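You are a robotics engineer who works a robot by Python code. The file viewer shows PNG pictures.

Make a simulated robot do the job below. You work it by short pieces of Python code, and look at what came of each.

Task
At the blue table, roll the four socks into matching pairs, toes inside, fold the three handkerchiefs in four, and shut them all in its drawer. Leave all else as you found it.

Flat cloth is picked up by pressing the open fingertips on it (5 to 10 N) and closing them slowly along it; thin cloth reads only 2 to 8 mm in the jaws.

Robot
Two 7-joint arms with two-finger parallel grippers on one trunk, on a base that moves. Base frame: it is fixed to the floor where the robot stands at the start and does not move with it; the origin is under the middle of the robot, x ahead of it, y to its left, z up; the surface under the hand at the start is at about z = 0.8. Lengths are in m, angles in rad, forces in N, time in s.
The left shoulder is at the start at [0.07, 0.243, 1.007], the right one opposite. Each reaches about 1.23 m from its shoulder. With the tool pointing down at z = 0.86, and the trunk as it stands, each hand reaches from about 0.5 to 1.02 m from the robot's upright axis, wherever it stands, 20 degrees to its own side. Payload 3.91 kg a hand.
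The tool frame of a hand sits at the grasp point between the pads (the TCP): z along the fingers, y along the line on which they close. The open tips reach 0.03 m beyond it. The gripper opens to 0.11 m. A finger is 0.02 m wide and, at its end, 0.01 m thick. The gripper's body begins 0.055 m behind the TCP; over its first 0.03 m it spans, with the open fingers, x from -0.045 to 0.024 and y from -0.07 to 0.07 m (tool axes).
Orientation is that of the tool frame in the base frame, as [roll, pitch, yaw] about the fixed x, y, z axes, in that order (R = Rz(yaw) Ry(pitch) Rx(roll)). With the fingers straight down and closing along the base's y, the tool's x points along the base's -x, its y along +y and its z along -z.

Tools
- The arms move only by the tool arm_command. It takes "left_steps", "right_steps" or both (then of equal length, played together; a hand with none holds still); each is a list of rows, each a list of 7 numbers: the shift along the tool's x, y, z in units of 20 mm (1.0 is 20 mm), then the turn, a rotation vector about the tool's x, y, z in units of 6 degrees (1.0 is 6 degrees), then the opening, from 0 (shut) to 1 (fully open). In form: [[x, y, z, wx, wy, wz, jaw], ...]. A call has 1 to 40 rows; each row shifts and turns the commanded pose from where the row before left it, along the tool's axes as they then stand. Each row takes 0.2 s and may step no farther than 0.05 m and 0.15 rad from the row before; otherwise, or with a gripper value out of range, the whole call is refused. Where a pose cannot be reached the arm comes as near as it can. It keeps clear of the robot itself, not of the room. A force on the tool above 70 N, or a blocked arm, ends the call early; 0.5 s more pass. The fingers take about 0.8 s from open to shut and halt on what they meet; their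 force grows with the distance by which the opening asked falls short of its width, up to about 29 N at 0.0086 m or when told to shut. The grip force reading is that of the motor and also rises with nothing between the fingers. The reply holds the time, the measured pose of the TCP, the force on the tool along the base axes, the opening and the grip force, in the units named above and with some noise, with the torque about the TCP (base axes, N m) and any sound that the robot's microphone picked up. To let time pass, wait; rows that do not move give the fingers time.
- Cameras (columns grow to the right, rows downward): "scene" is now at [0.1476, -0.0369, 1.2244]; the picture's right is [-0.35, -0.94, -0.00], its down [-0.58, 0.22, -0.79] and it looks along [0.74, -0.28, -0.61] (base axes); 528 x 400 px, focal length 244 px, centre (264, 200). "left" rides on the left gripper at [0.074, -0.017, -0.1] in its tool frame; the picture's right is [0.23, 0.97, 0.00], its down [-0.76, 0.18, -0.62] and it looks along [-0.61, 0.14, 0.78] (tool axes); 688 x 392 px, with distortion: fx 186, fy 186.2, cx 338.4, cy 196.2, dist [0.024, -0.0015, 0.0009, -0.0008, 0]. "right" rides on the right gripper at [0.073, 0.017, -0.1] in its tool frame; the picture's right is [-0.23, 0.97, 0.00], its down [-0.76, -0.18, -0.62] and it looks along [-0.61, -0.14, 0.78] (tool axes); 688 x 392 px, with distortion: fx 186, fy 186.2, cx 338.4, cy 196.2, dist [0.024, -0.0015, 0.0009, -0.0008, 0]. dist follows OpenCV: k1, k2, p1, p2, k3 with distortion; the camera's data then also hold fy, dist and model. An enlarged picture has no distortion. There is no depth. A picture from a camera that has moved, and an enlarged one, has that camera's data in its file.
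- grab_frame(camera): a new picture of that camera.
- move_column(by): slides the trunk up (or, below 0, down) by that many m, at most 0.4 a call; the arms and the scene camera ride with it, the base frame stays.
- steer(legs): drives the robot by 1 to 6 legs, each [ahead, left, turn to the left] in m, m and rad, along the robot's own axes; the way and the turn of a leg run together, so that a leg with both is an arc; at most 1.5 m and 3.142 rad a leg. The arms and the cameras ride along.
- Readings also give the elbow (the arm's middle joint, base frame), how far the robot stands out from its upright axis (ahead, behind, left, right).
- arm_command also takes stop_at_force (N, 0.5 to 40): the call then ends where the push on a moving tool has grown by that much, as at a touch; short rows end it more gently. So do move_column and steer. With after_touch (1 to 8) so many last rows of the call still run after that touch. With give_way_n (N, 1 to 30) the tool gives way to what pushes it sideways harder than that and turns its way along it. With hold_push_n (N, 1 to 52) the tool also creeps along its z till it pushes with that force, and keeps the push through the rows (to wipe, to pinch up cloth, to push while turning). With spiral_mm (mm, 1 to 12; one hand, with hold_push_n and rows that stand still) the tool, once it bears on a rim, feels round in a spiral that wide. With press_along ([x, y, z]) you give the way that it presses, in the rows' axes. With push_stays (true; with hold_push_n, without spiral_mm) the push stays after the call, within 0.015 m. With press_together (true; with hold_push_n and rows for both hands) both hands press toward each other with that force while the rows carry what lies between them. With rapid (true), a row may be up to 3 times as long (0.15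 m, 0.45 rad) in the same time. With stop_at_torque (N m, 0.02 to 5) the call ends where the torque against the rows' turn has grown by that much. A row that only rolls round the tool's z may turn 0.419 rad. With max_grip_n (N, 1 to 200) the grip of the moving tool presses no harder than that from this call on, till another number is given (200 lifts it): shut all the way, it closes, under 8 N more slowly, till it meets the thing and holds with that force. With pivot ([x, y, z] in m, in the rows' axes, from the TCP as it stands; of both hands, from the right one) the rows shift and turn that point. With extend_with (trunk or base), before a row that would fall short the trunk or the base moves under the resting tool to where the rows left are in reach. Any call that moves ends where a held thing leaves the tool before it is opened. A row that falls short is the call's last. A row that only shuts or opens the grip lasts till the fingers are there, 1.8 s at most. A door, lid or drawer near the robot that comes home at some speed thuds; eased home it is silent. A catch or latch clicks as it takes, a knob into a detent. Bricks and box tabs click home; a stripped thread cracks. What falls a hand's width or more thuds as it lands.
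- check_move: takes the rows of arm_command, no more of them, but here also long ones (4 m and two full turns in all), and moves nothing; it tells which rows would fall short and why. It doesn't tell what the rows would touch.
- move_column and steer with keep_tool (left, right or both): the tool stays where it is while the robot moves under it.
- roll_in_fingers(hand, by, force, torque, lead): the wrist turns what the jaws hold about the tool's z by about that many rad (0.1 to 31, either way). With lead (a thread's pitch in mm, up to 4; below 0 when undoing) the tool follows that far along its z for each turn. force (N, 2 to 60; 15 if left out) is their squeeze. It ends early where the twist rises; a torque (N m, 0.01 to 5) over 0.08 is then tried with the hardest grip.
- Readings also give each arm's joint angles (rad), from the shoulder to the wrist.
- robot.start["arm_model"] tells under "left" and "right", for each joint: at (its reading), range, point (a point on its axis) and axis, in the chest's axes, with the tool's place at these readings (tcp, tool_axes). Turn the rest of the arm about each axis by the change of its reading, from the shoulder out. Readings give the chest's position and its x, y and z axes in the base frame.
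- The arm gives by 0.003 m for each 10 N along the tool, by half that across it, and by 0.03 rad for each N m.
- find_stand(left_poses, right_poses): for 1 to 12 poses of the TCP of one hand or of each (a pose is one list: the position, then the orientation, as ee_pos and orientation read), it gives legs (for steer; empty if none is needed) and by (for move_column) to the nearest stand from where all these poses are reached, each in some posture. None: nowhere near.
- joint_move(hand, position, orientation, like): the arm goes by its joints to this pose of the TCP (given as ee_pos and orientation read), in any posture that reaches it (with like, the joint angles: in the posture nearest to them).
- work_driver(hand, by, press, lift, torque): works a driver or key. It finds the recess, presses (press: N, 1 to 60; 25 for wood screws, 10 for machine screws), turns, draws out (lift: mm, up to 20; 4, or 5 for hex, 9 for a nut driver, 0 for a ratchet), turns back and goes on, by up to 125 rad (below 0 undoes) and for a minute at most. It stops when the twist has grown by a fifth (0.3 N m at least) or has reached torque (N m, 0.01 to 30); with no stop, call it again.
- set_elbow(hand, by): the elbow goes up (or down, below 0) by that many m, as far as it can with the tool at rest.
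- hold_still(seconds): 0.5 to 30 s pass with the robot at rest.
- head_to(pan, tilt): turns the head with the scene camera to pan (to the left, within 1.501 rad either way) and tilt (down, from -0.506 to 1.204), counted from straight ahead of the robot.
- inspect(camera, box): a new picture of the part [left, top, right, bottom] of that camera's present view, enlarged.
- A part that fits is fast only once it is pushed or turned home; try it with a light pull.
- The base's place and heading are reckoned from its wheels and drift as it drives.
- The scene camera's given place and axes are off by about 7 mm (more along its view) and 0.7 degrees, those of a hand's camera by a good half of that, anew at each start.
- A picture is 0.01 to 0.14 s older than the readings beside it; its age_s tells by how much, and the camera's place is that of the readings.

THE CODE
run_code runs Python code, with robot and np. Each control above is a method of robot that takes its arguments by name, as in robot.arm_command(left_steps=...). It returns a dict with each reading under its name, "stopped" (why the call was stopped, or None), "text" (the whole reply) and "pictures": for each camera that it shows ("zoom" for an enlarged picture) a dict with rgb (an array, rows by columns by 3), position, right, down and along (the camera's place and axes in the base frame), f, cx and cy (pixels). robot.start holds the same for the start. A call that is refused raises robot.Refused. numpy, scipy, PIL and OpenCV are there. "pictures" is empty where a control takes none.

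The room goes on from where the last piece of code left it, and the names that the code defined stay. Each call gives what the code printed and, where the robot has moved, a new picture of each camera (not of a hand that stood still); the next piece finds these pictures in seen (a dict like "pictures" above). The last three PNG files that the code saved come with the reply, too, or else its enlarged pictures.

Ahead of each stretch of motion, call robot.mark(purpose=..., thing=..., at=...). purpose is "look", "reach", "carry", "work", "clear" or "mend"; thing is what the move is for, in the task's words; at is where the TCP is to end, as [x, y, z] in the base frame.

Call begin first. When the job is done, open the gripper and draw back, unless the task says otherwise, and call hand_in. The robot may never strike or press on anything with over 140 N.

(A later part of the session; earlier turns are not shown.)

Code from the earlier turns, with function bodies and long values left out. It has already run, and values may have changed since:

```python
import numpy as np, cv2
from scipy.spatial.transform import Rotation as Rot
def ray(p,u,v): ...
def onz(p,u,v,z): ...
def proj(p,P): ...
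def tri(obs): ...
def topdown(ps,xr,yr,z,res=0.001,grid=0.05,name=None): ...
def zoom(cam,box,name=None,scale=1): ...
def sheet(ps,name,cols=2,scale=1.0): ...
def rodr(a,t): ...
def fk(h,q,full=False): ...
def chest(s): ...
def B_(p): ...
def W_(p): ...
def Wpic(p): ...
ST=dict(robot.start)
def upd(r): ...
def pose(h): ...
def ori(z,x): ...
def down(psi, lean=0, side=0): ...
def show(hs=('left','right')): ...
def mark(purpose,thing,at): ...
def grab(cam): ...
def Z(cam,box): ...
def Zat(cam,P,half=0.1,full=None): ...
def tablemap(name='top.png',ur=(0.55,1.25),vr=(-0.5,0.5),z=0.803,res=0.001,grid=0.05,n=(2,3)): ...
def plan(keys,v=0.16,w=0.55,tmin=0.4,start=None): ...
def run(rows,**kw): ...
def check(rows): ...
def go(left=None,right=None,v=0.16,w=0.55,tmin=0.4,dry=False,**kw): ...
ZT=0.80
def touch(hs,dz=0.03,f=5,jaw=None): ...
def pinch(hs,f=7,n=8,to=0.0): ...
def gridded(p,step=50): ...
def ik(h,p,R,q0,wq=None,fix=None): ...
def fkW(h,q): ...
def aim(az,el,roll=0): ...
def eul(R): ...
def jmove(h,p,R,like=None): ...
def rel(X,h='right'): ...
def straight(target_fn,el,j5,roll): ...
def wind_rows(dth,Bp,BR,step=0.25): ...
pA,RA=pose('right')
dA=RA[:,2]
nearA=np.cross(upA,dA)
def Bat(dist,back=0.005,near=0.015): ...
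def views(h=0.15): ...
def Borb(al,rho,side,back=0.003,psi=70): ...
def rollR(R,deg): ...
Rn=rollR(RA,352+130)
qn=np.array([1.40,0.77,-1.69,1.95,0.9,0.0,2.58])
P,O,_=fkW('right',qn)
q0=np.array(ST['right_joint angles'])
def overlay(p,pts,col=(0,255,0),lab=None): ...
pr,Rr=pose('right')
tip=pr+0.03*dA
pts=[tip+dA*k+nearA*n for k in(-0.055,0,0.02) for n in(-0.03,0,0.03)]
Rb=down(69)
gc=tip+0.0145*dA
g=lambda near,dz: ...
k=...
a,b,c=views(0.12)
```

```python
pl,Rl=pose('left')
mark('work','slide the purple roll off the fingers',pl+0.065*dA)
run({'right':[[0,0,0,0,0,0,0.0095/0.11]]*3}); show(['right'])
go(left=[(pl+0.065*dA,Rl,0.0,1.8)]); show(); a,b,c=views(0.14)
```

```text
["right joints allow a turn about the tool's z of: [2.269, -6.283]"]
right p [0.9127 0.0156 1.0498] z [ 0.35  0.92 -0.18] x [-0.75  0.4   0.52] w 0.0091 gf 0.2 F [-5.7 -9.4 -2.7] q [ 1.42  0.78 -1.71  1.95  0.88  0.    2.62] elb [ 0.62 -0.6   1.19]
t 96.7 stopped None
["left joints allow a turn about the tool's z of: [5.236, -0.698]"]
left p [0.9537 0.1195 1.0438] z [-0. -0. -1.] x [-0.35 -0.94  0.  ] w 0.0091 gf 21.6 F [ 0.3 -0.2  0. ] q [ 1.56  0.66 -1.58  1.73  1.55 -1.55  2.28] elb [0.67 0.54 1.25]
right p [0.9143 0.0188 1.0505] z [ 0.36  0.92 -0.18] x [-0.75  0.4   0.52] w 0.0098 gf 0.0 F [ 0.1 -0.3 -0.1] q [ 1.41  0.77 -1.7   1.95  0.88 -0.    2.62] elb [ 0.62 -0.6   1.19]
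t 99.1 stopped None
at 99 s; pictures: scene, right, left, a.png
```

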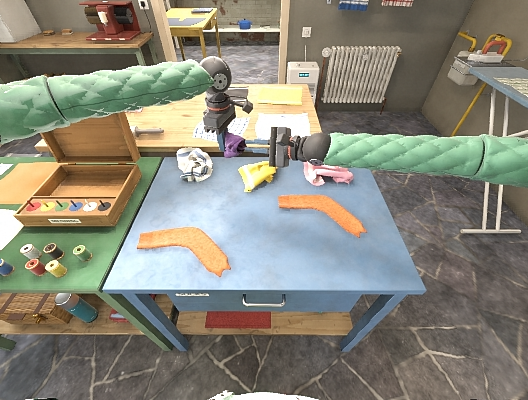

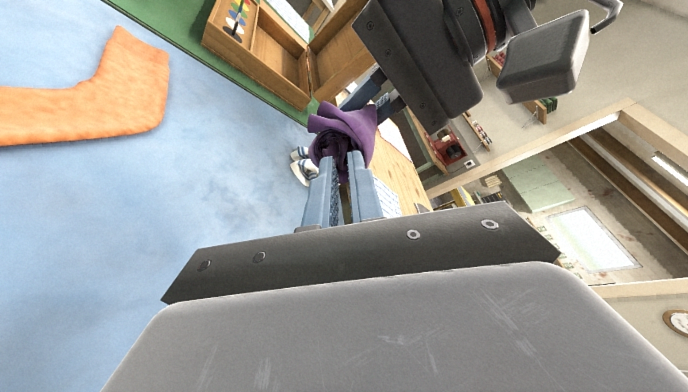

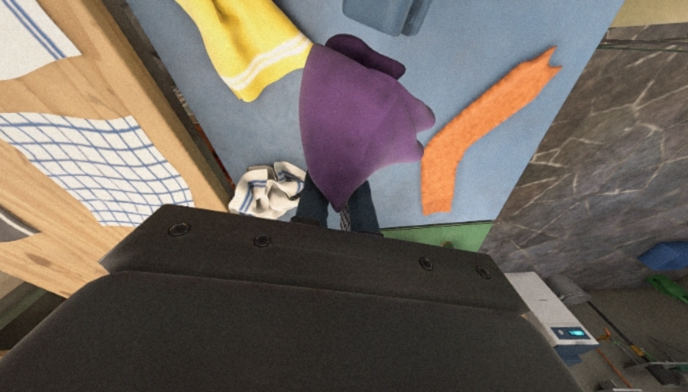

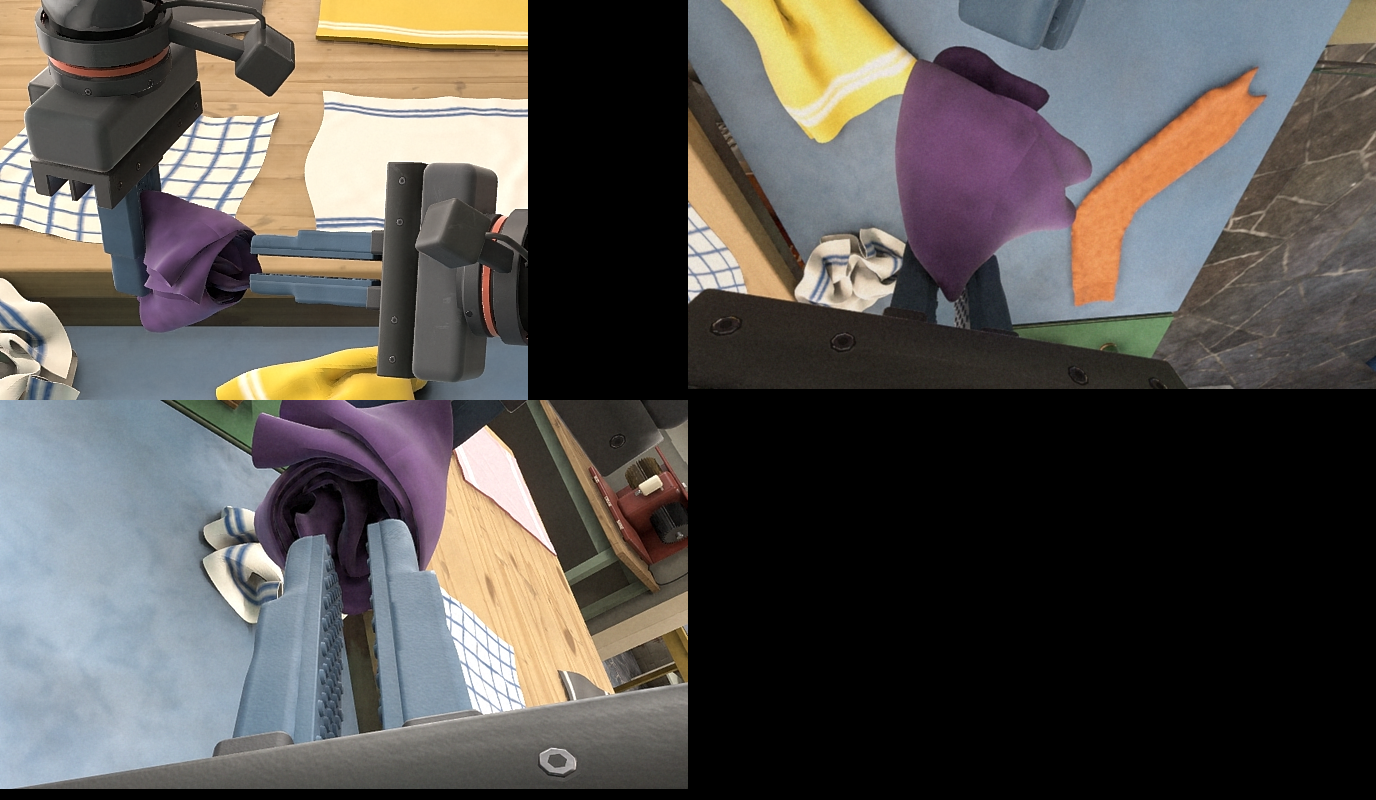

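```python
s=grab('scene'); print([np.round(onz(s,u,v,0.8),3) for u,v in((115,227),(137,188),(88,260))])
Rd=down(62,side=38); nd=down(62)[:,1]
ax=np.array([0.915,0.35,ZT+0.029])
tcp=lambda a:a-0.014*Rd[:,2]
mark('carry','purple roll',tcp(ax))
k=[(np.array([0.945,0.25,1.0]),down(66,side=15),0.0),(tcp(ax-0.025*nd+[0,0,0.05]),Rd,0.0),(tcp(ax),Rd,0.0,0.9)]
go(left=k,dry=True)
go(left=k); show(['left'])
sheet([Zat('scene',ax,0.1),Zat('left',ax-[0.01,0.02,0],0.09),Zat('right',ax,0.1)],'a.png',2)
```

```text
[array([0.806, 0.498, 0.8  ]), array([0.997, 0.491, 0.8  ]), array([0.681, 0.527, 0.8  ])]
14 rows; every row is in reach
["left joints allow a turn about the tool's z of: [5.76, -1.047]"]
left p [0.909  0.3544 0.8403] z [ 0.54 -0.29 -0.79] x [-0.47 -0.88  0.  ] w 0.0091 gf 20.8 F [ 0.3 -0.1  0.2] q [ 1.18  1.18 -1.61  1.92  0.95 -0.63  2.09] elb [0.44 0.72 1.16]
t 102.9 stopped None
at 103 s; pictures: scene, left, a.png
```

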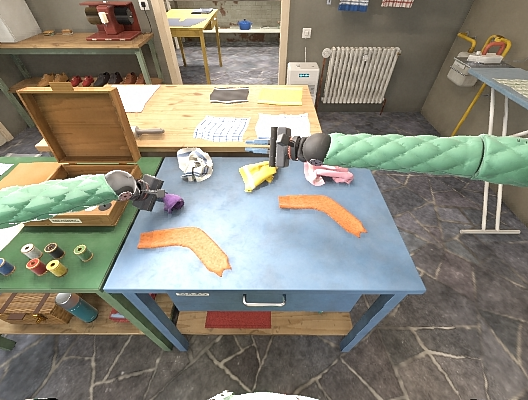

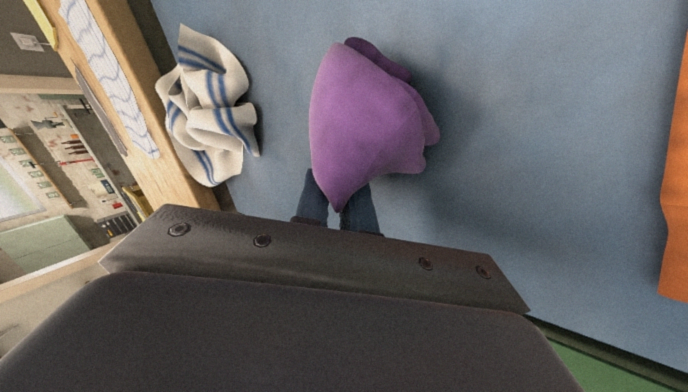

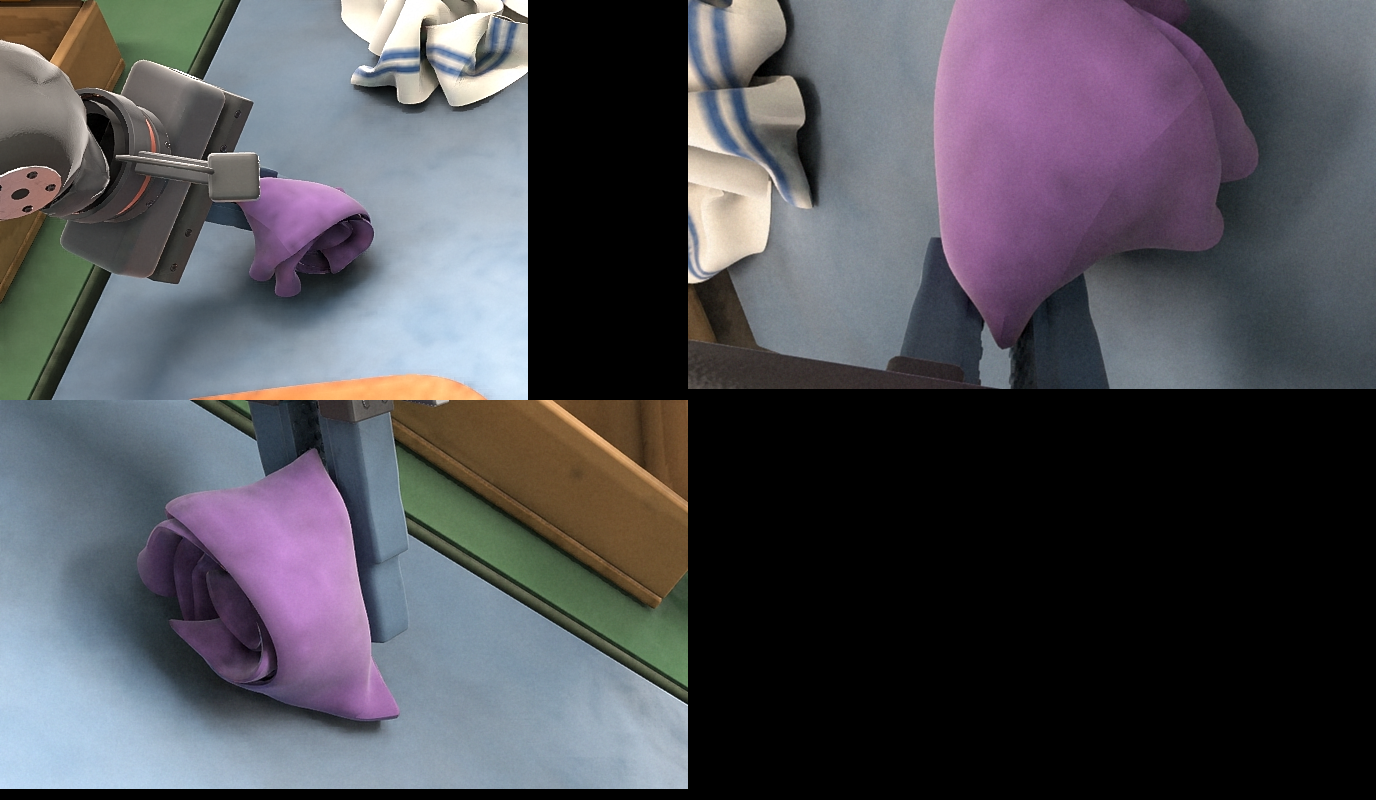

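```python
pl,Rl=pose('left')
p1=pl-0.008*Rl[:,1]; p2=p1-0.032*Rl[:,0]+[0,0,0.008]
mark('clear','purple roll',[0.85,0.38,0.94])
k=[(p1,Rl,0.04,1.0),(p2,Rl,0.045,0.7),(np.array([0.86,0.385,0.94]),down(40,side=15),0.05,1.0)]
go(left=k); show(['left'])
sheet([Zat('scene',ax,0.07),Zat('left',ax-[0.01,0.02,0],0.08),Zat('right',ax-[0.01,0.02,0],0.07)],'a.png',2)
```

```text
["left joints allow a turn about the tool's z of: [4.363, -1.571]"]
left p [0.8595 0.3847 0.9402] z [ 0.17 -0.2  -0.97] x [-0.77 -0.64 -0.  ] w 0.0506 gf 0.1 F [ 0.2 -0.2 -0.2] q [ 1.41  1.22 -1.63  1.97  1.46 -1.14  1.45] elb [0.44 0.73 1.22]
t 106.8 stopped None
at 107 s; pictures: scene, left, a.png
```

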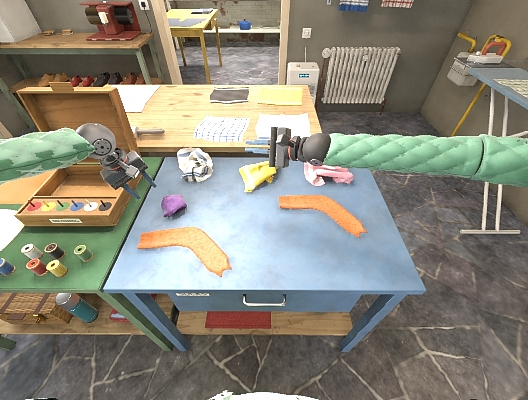

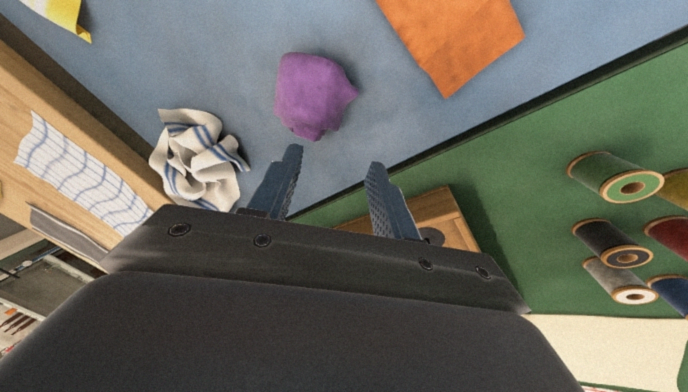

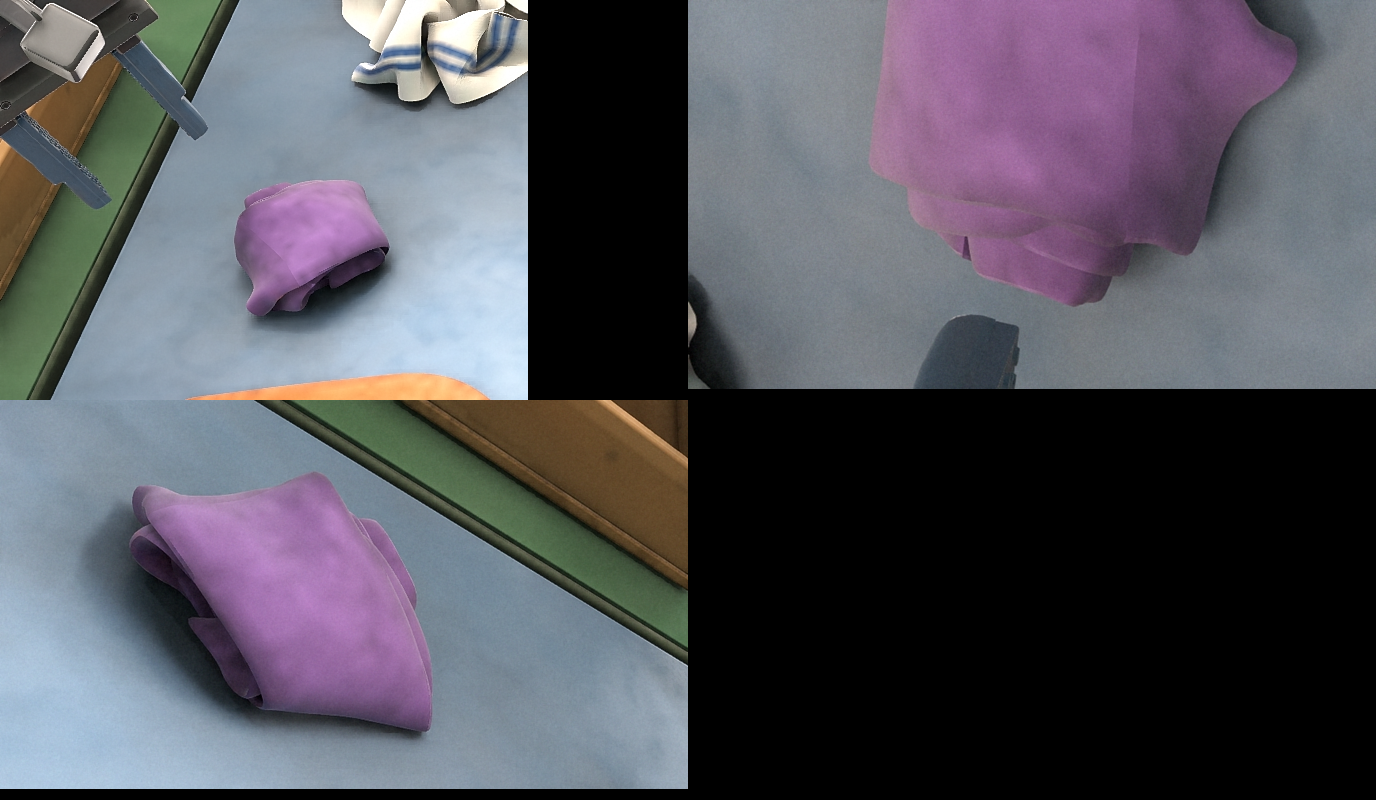

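```python
M2,ps2=tablemap(name='top.png')
Rp=aim(25,-22,180); pp=np.array([0.76,-0.50,1.13])
qp,e=ik('right',pp,Rp,[1.3,1.3,-1.4,2.1,-2.6,0.4,-2.1]); print(np.round(qp,2),e)
q0=np.array(ST['right_joint angles'])
for s in np.linspace(0,1,6):
    P,O,pts=fkW('right',q0+(qp-q0)*s); print(round(s,2),np.round(P,2),np.round(O[:,2],2),np.round(pts[3],2))
```

```text
[ 0.73  1.83 -0.99  2.29 -2.38  0.1  -2.32] 6.275130187072298e-05
0.0 [0.91 0.02 1.05] [ 0.36  0.92 -0.18] [ 0.63 -0.6   1.19]
0.2 [ 0.91 -0.1   1.05] [ 0.48  0.87 -0.14] [ 0.54 -0.68  1.16]
0.4 [ 0.89 -0.23  1.06] [ 0.59  0.79 -0.15] [ 0.44 -0.74  1.17]
0.6 [ 0.85 -0.34  1.06] [ 0.69  0.69 -0.22] [ 0.34 -0.77  1.2 ]
0.8 [ 0.81 -0.43  1.09] [ 0.78  0.55 -0.31] [ 0.24 -0.79  1.27]
1.0 [ 0.76 -0.5   1.13] [ 0.84  0.39 -0.37] [ 0.17 -0.77  1.36]
at 107 s; pictures: top.png
```

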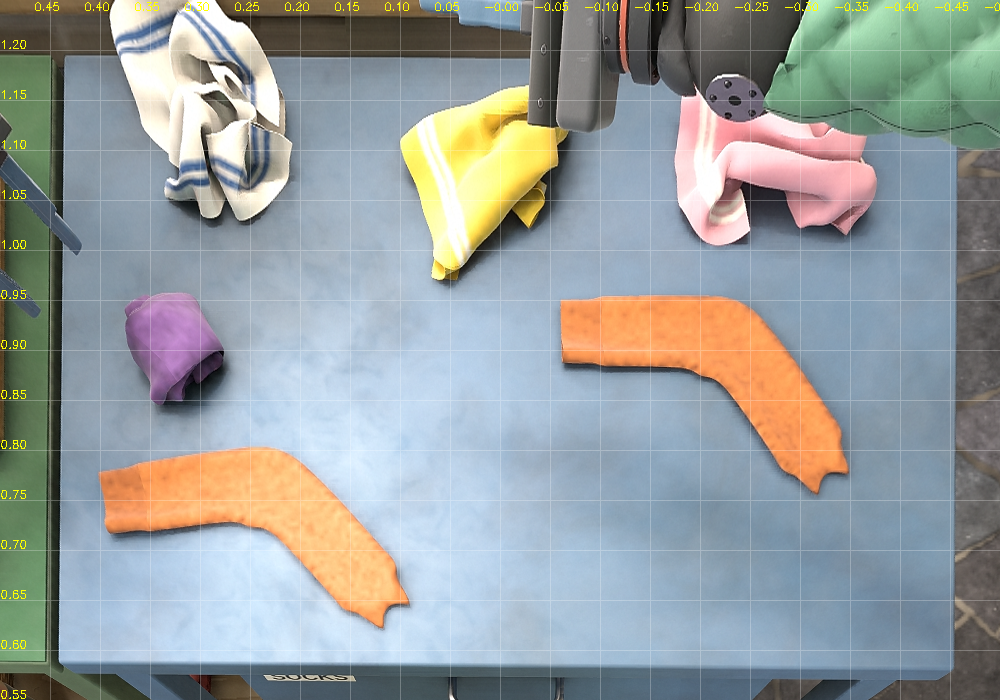

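```python
Rp=aim(35,-22,180); pp=np.array([0.78,-0.48,1.12])
qp,e=ik('right',pp,Rp,[0.8,1.6,-1.0,2.2,-2.6,0.3,-2.1]); print(np.round(qp,2),e)
mark('clear','purple roll',pp)
jmove('right',pp,Rp,qp)
mark('reach','orange sock',[0.749,0.358,ZT+0.033])
k=[([0.77,0.362,0.90],down(10),0.05),([0.749,0.358,ZT+0.045],down(8),0.05,0.8)]
go(left=k,right=[(None,None,0.11),(None,None,0.11)]); show()
p,R=pose('left')
sheet([Zat('scene',p+[0,0,-0.02],0.09),Zat('left',p+[0,0,-0.04],0.07)],'a.png',2)
```

```text
[ 0.28  1.86 -0.61  2.21 -2.71 -0.11 -2.  ] 3.1067967955870993e-05
[]
["left joints allow a turn about the tool's z of: [4.014, -1.92]", "right joints allow a turn about the tool's z of: [5.76, -1.047]"]
left p [0.7492 0.3591 0.845 ] z [ 0. -0. -1.] x [-0.99 -0.14  0.  ] w 0.0506 gf 0.0 F [ 0.2 -0.3  0. ] q [ 1.35  1.2  -1.78  2.11  1.28 -1.26  1.11] elb [0.44 0.73 1.2 ]
right p [ 0.7809 -0.4796  1.1199] z [ 0.76  0.53 -0.37] x [-0.31 -0.21 -0.93] w 0.1099 gf 0.1 F [-0.3 -0.5  0. ] q [ 0.24  1.86 -0.56  2.21 -2.72 -0.1  -1.99] elb [ 0.21 -0.77  1.4 ]
t 116.4 stopped None
at 116 s; pictures: scene, right, left, a.png
```

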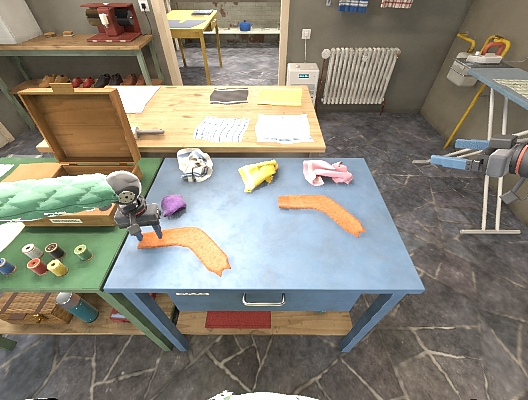

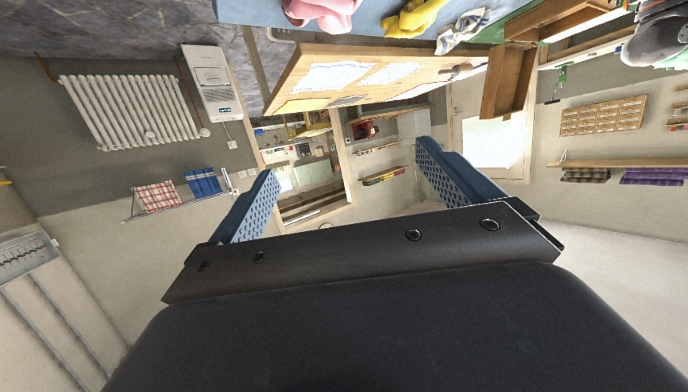

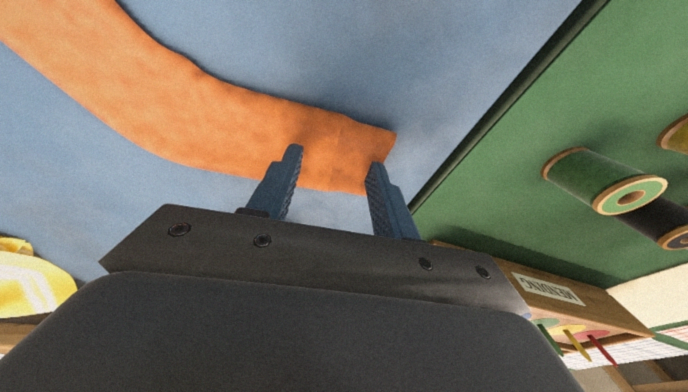

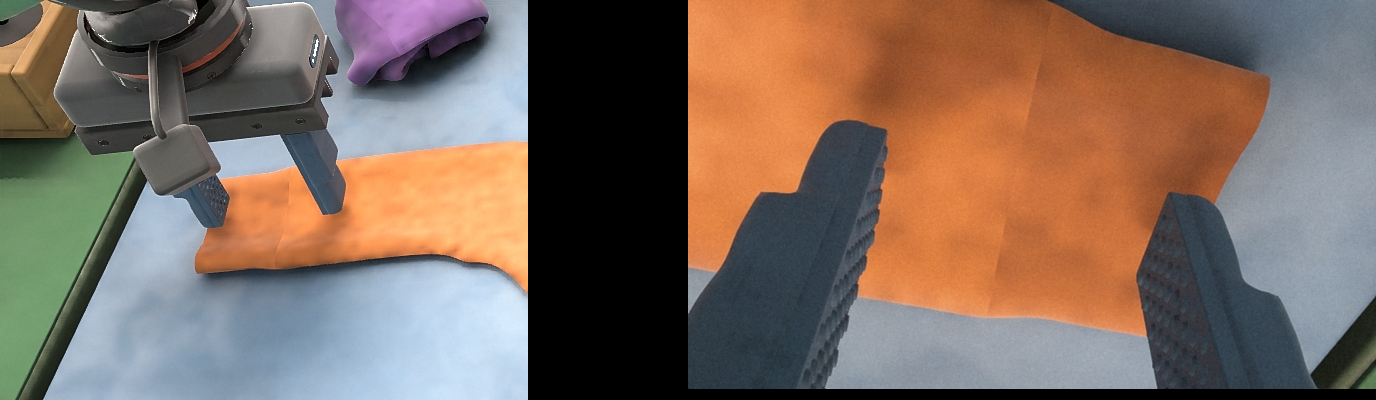

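```python
touch(['left'],0.02,4)
pinch(['left'],7,8); show(['left'])
assert ST['left_grip_width']>0.002
mark('carry','orange sock',[0.85,-0.305,1.13])
k=[([0.752,0.34,0.92],None,0.0),([0.77,0.2,1.12],down(6),0.0),([0.82,-0.06,1.16],down(3),0.0),([0.85,-0.305,1.135],down(2),0.0)]
go(left=k,v=0.18); show(['left'])
p,R=pose('left')
a=Zat('scene',p+[-0.03,0,-0.19],0.22);b=Zat('left',p+[-0.04,0,-0.2],0.2)
sheet([a,b],'a.png',2)
```

```text
["left joints allow a turn about the tool's z of: [4.014, -1.92]", "stopped in row 5 (left hand): the force on the tool changed by as much as was asked; the commanded pose now lies on the row's line, as far along as the tool got"]
["left joints allow a turn about the tool's z of: [4.014, -1.92]"]
left p [0.7499 0.3596 0.8322] z [ 0.  0. -1.] x [-0.99 -0.14 -0.  ] w 0.0032 gf 29.4 F [-0.2 -0.8  7.5] q [ 1.32  1.19 -1.77  2.09  1.26 -1.25  1.11] elb [0.45 0.73 1.19]
t 120.3 stopped None
["left joints allow a turn about the tool's z of: [4.363, -1.92]"]
left p [ 0.8491 -0.3033  1.1345] z [-0.   -0.01 -1.  ] x [-1.   -0.03  0.  ] w 0.003 gf 29.1 F [ 0.2 -0.3 -0.1] q [ 1.67  0.   -1.55  1.47  1.66 -1.59  1.51] elb [0.76 0.2  1.31]
t 125.8 stopped None
at 127 s; pictures: scene, left, a.png
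```

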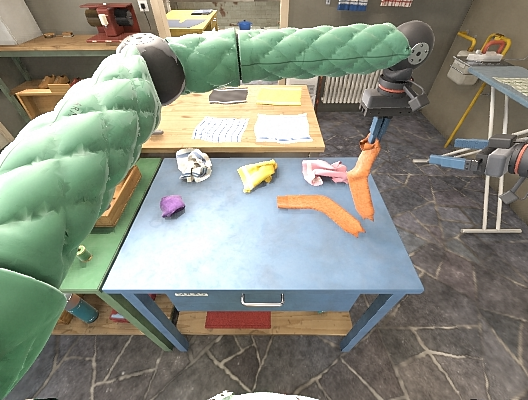

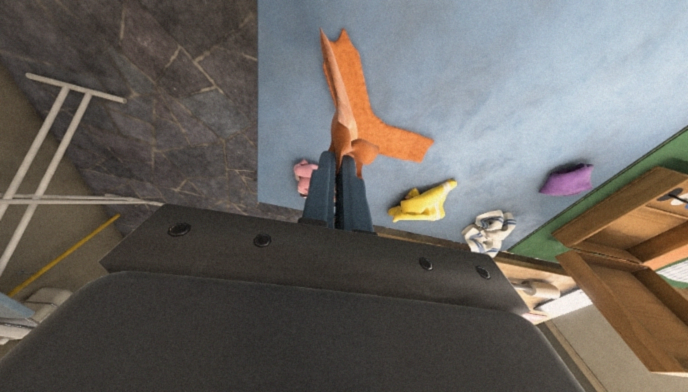

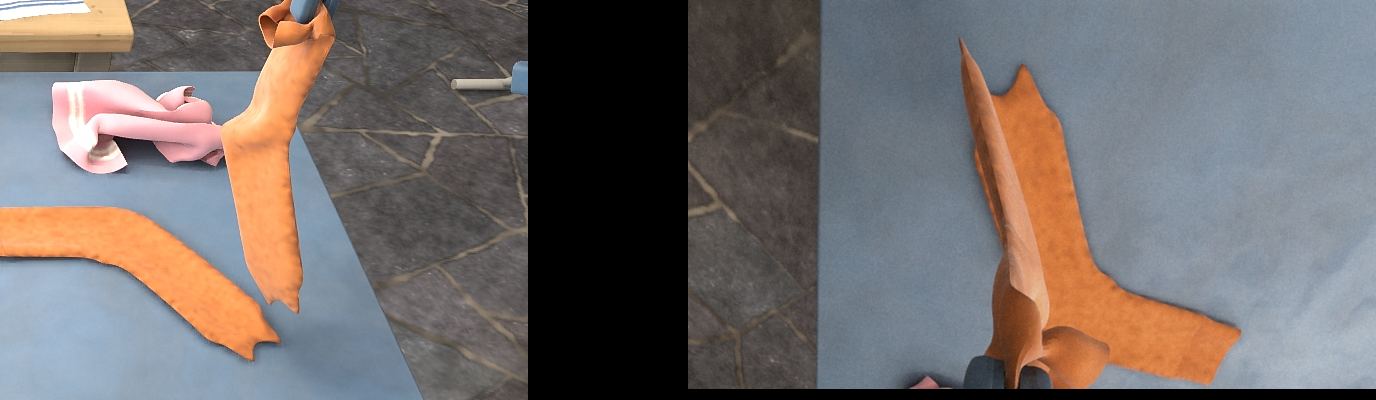

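```python
print(tri([(a,297,312),(b,961-688,38)]))
mark('carry','orange sock',[0.916,-0.122,0.843])
k=[([0.856,-0.295,1.085],down(2),0.0),([0.885,-0.225,0.995],down(1),0.0),([0.91,-0.155,0.895],down(0),0.0),([0.916,-0.122,0.843],down(0),0.0)]
go(left=k,v=0.12); show(['left'])
p,R=pose('left')
sheet([Zat('scene',[0.87,-0.2,0.82],0.18),Zat('left',p+[-0.02,-0.05,-0.03],0.16)],'a.png',2)
```

```text
(array([ 0.75877962, -0.35131961,  0.86486684]), [0.011836629026266516, 0.011836629026266596])
["left joints allow a turn about the tool's z of: [4.189, -1.745]"]
left p [ 0.9162 -0.1226  0.8431] z [ 0.    0.01 -1.  ] x [-1. -0. -0.] w 0.003 gf 29.4 F [ 0.  -0.1  0. ] q [ 1.42  0.26 -1.78  1.52  1.42 -1.32  1.31] elb [0.75 0.34 1.17]
t 130.8 stopped None
at 131 s; pictures: scene, left, a.png
```

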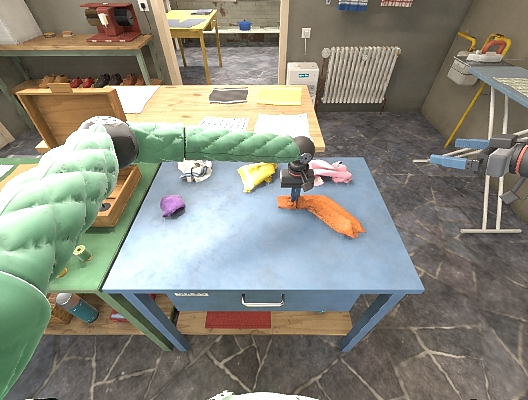

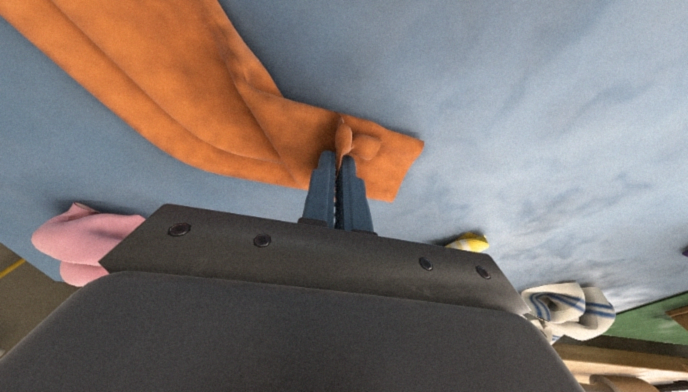

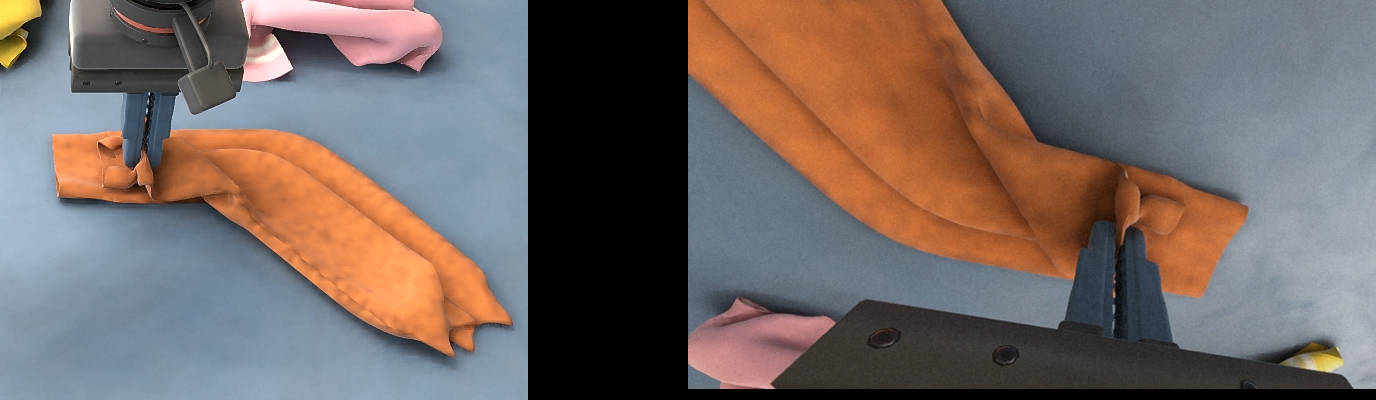

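```python
mark('reach','orange socks',[0.915,-0.107,0.834])
k=[([0.916,-0.12,0.849],None,0.025,0.6),([0.915,-0.107,0.85],None,0.062,0.8)]
go(left=k)
p,R=pose('left'); v1=[Zat('scene',[0.91,-0.13,0.82],0.1),Zat('left',p+[0,0,-0.04],0.1)]
touch(['left'],0.024,4)
pinch(['left'],8,9); show(['left'])
p,R=pose('left')
sheet(v1+[Zat('scene',[0.91,-0.13,0.82],0.1),Zat('left',p+[0,0,-0.03],0.08)],'a.png',2)
```

```text
["left joints allow a turn about the tool's z of: [4.189, -1.745]"]
["left joints allow a turn about the tool's z of: [4.189, -1.745]", "stopped in row 6 (left hand): the force on the tool changed by as much as was asked; the commanded pose now lies on the row's line, as far along as the tool got"]
["left joints allow a turn about the tool's z of: [4.189, -1.745]"]
left p [ 0.9151 -0.1075  0.8344] z [-0.   -0.01 -1.  ] x [-1.  0.  0.] w 0.0046 gf 29.1 F [-0.2 -2.   7.8] q [ 1.4   0.28 -1.77  1.53  1.4  -1.31  1.29] elb [0.74 0.35 1.16]
t 138.5 stopped None
at 139 s; pictures: scene, left, a.png
```

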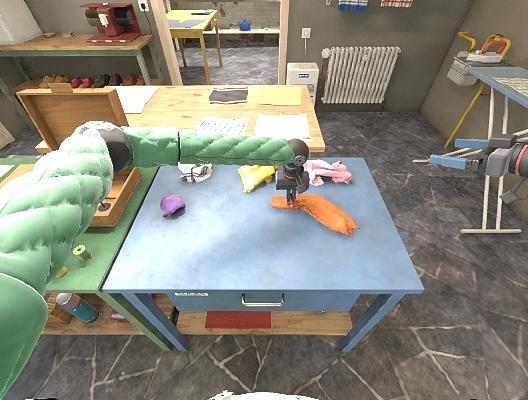

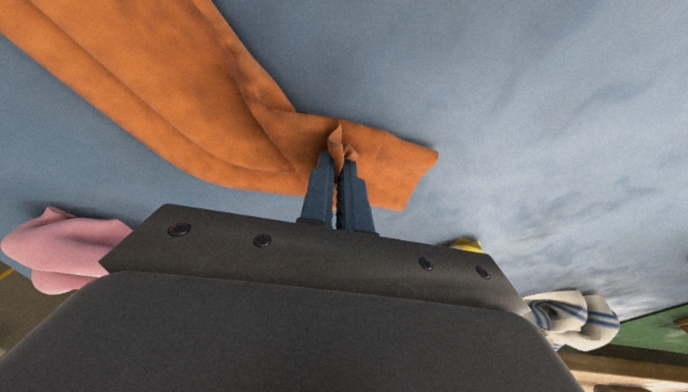

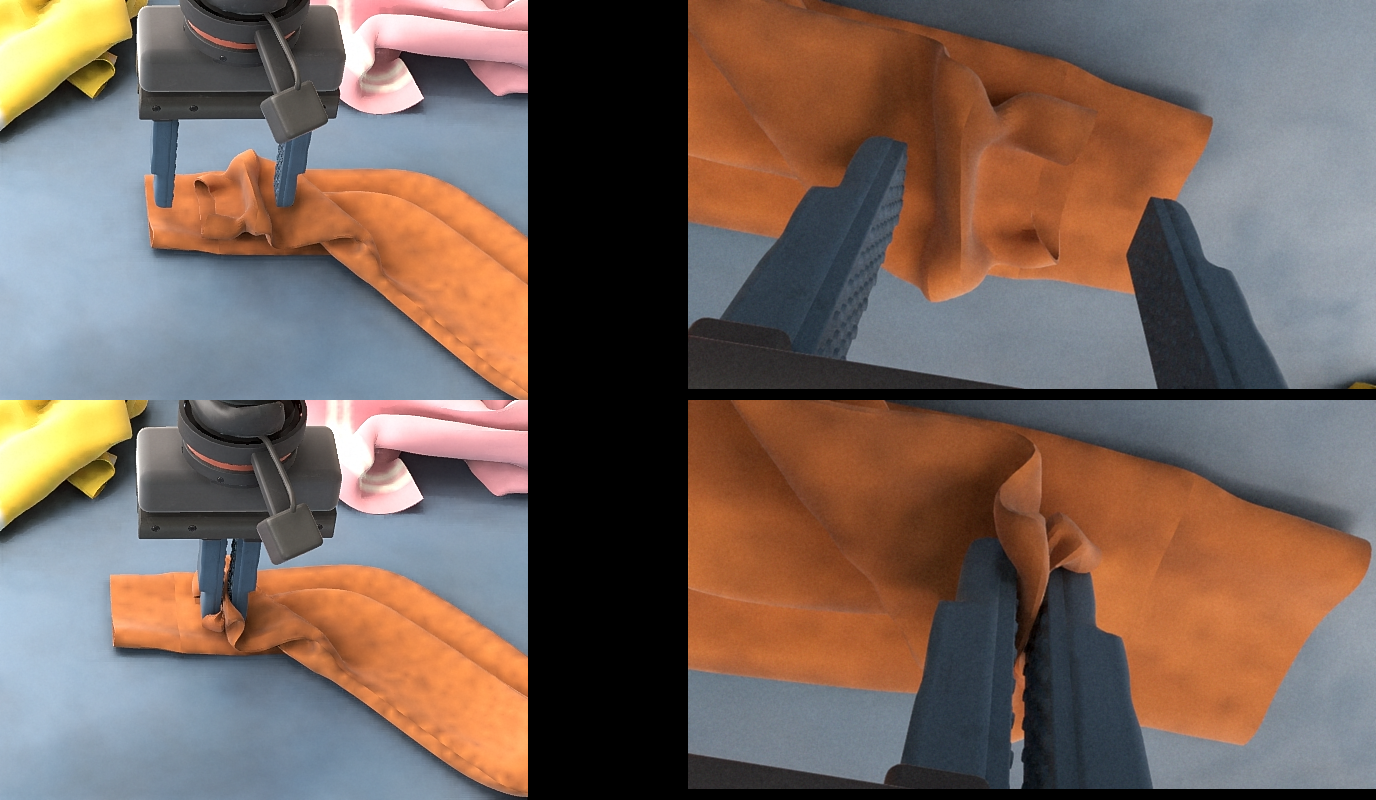

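```python
b=Zat('left',p+[0,0.03,-0.03],0.1); sheet([b],'b.png',1)
Lp=grab('left'); _=topdown([Lp,b],(0.82,1.0),(-0.2,0.02),0.806,res=0.0004,grid=0.02,name='tl.png')
```

```text
at 139 s; pictures: b.png, tl.png
```

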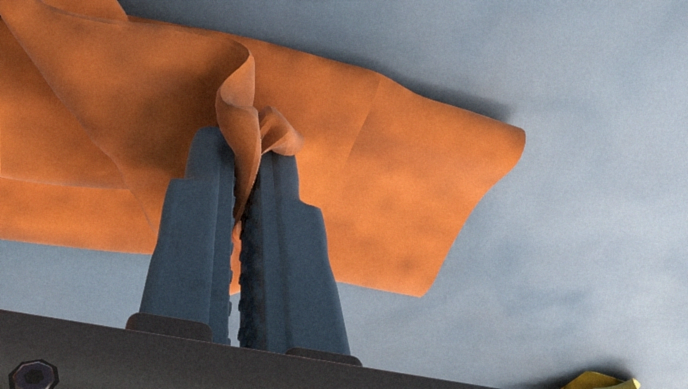

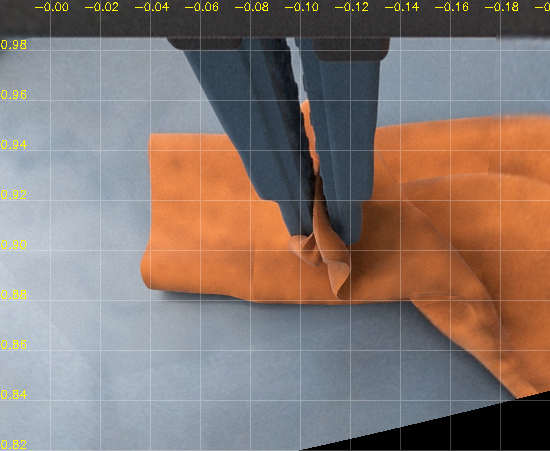

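```python
mark('mend','orange socks',[0.915,-0.088,0.833])
k=[([0.915,-0.106,0.845],down(0,side=1),0.02,0.6),([0.915,-0.088,0.846],down(0,side=2.5),0.066,0.8)]
go(left=k)
touch(['left'],0.02,4); show(['left'])
p,R=pose('left'); v1=[Zat('scene',[0.91,-0.11,0.82],0.1),Zat('left',p+[0,0,-0.03],0.1)]
print(ST['left_moment'])
pinch(['left'],9,9); show(['left'])
p,R=pose('left')
sheet(v1+[Zat('scene',[0.91,-0.11,0.82],0.1),Zat('left',p+[0,0,-0.03],0.08)],'a.png',2)
```

```text
["left joints allow a turn about the tool's z of: [4.189, -1.745]"]
["left joints allow a turn about the tool's z of: [4.189, -1.745]", "stopped in row 4 (left hand): the force on the tool changed by as much as was asked; the commanded pose now lies on the row's line, as far along as the tool got"]
left p [ 0.9146 -0.087   0.8346] z [-0.   -0.04 -1.  ] x [-1. -0.  0.] w 0.0658 gf 0.1 F [ 0.2 -0.3  1.5] q [ 1.38  0.33 -1.75  1.57  1.4  -1.3   1.28] elb [0.73 0.38 1.15]
t 141.6 stopped stopped in row 4 (left hand): the force on the tool changed by as much as was asked; the commanded pose now lies on the row's line, as far along as the tool got
[-0.01, 0.04, 0.0]
["left joints allow a turn about the tool's z of: [4.189, -1.745]"]
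left p [ 0.915  -0.0879  0.8333] z [ 0.   -0.04 -1.  ] x [-1.  0. -0.] w 0.0074 gf 26.6 F [-0.4 -1.   9. ] q [ 1.38  0.33 -1.75  1.57  1.39 -1.29  1.28] elb [0.73 0.38 1.15]
t 144.3 stopped None
at 145 s; pictures: scene, left, a.png
```

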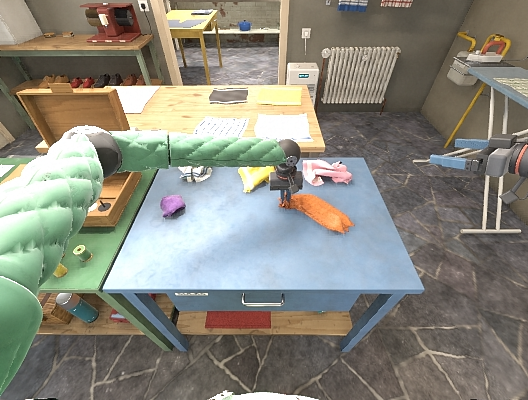

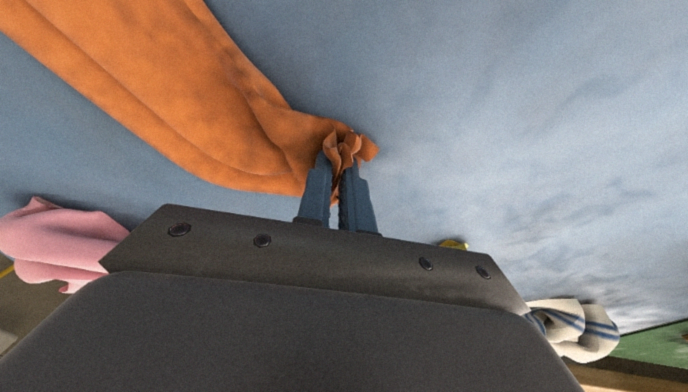

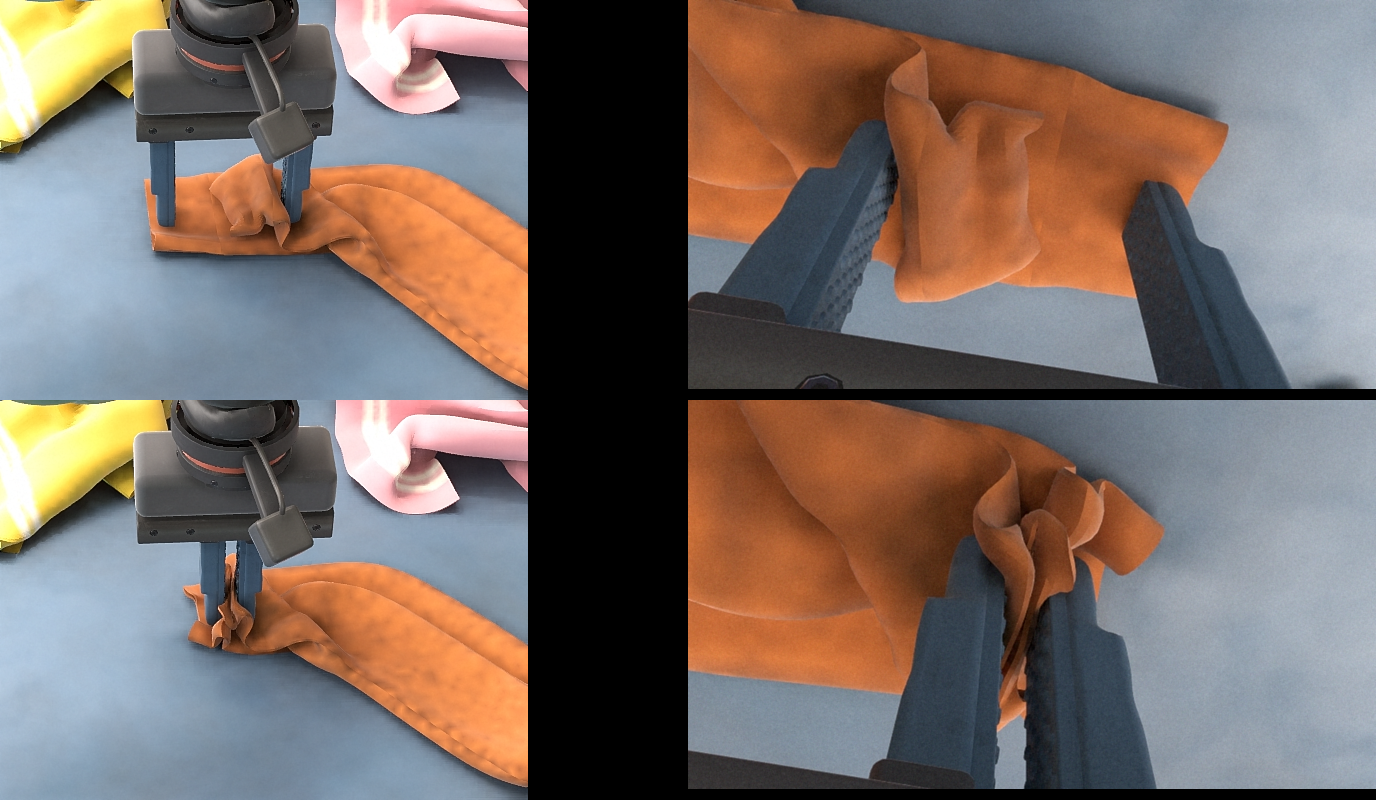

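```python
mark('carry','orange socks',[0.93,0.06,1.27])
k=[([0.905,-0.105,0.93],down(0),0.0),([0.885,-0.11,1.13],down(18),0.0),([0.93,0.06,1.272],down(78),0.0)]
go(left=k,v=0.15,w=0.45); show(['left'])
p,R=pose('left')
a=Z('scene',[205,85,315,168]); b=Z('left',[250,15,430,118]); c=Zat('right',p+[0,-0.03,-0.17],0.2)
sheet([a,b,c],'a.png',2)
```

```text
["left joints allow a turn about the tool's z of: [5.411, -0.524]"]
left p [0.9302 0.0592 1.2692] z [-0.01  0.   -1.  ] x [-0.2  -0.98 -0.  ] w 0.0069 gf 26.0 F [-0.2 -0.4 -0.3] q [ 1.84  0.56 -1.54  1.68  1.81 -1.72  2.5 ] elb [0.68 0.49 1.38]
t 150.0 stopped None
at 150 s; pictures: scene, left, a.png
```

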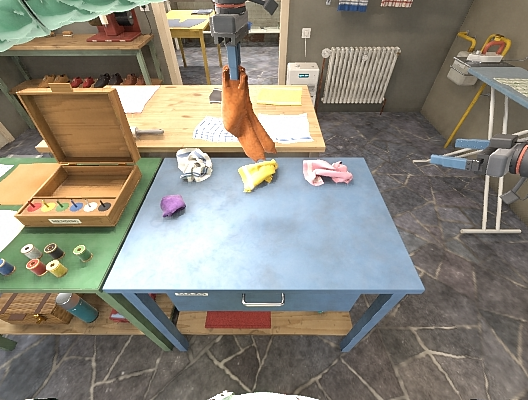

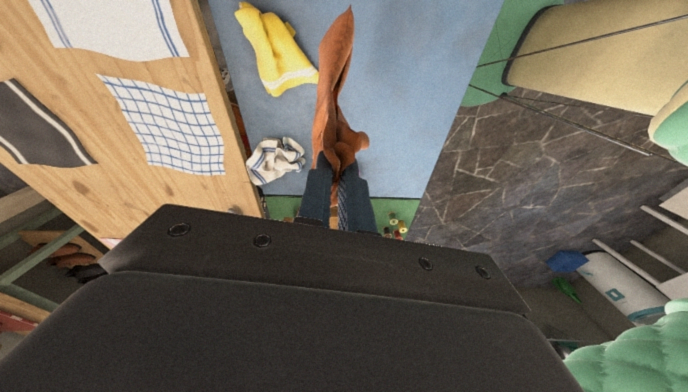

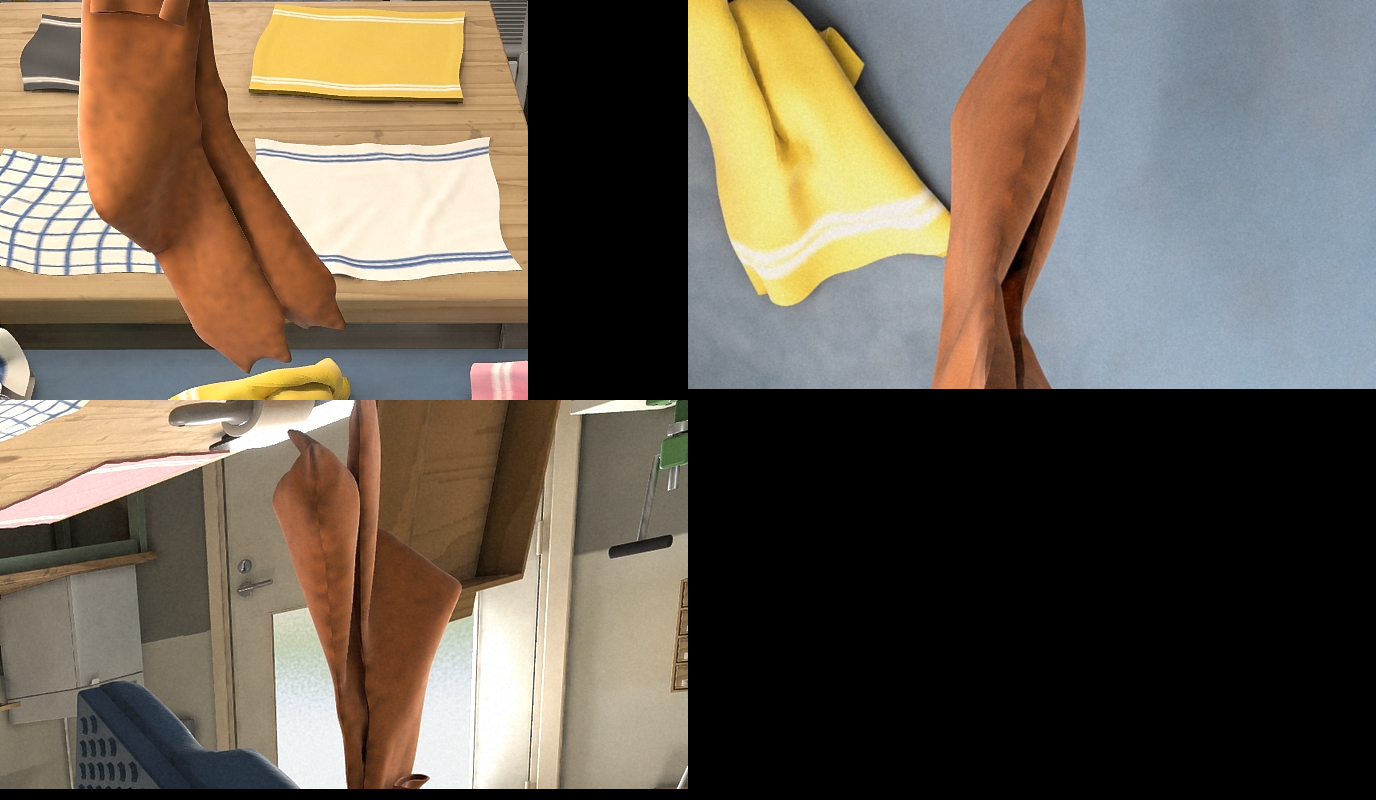

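```python
a=Z('scene',[222,110,302,171]); b=Z('left',[270,0,410,80]); c=Zat('right',[0.91,-0.02,1.04],0.14)
sheet([a,b,c],'a.png',2)
```

```text
at 150 s; pictures: a.png
```

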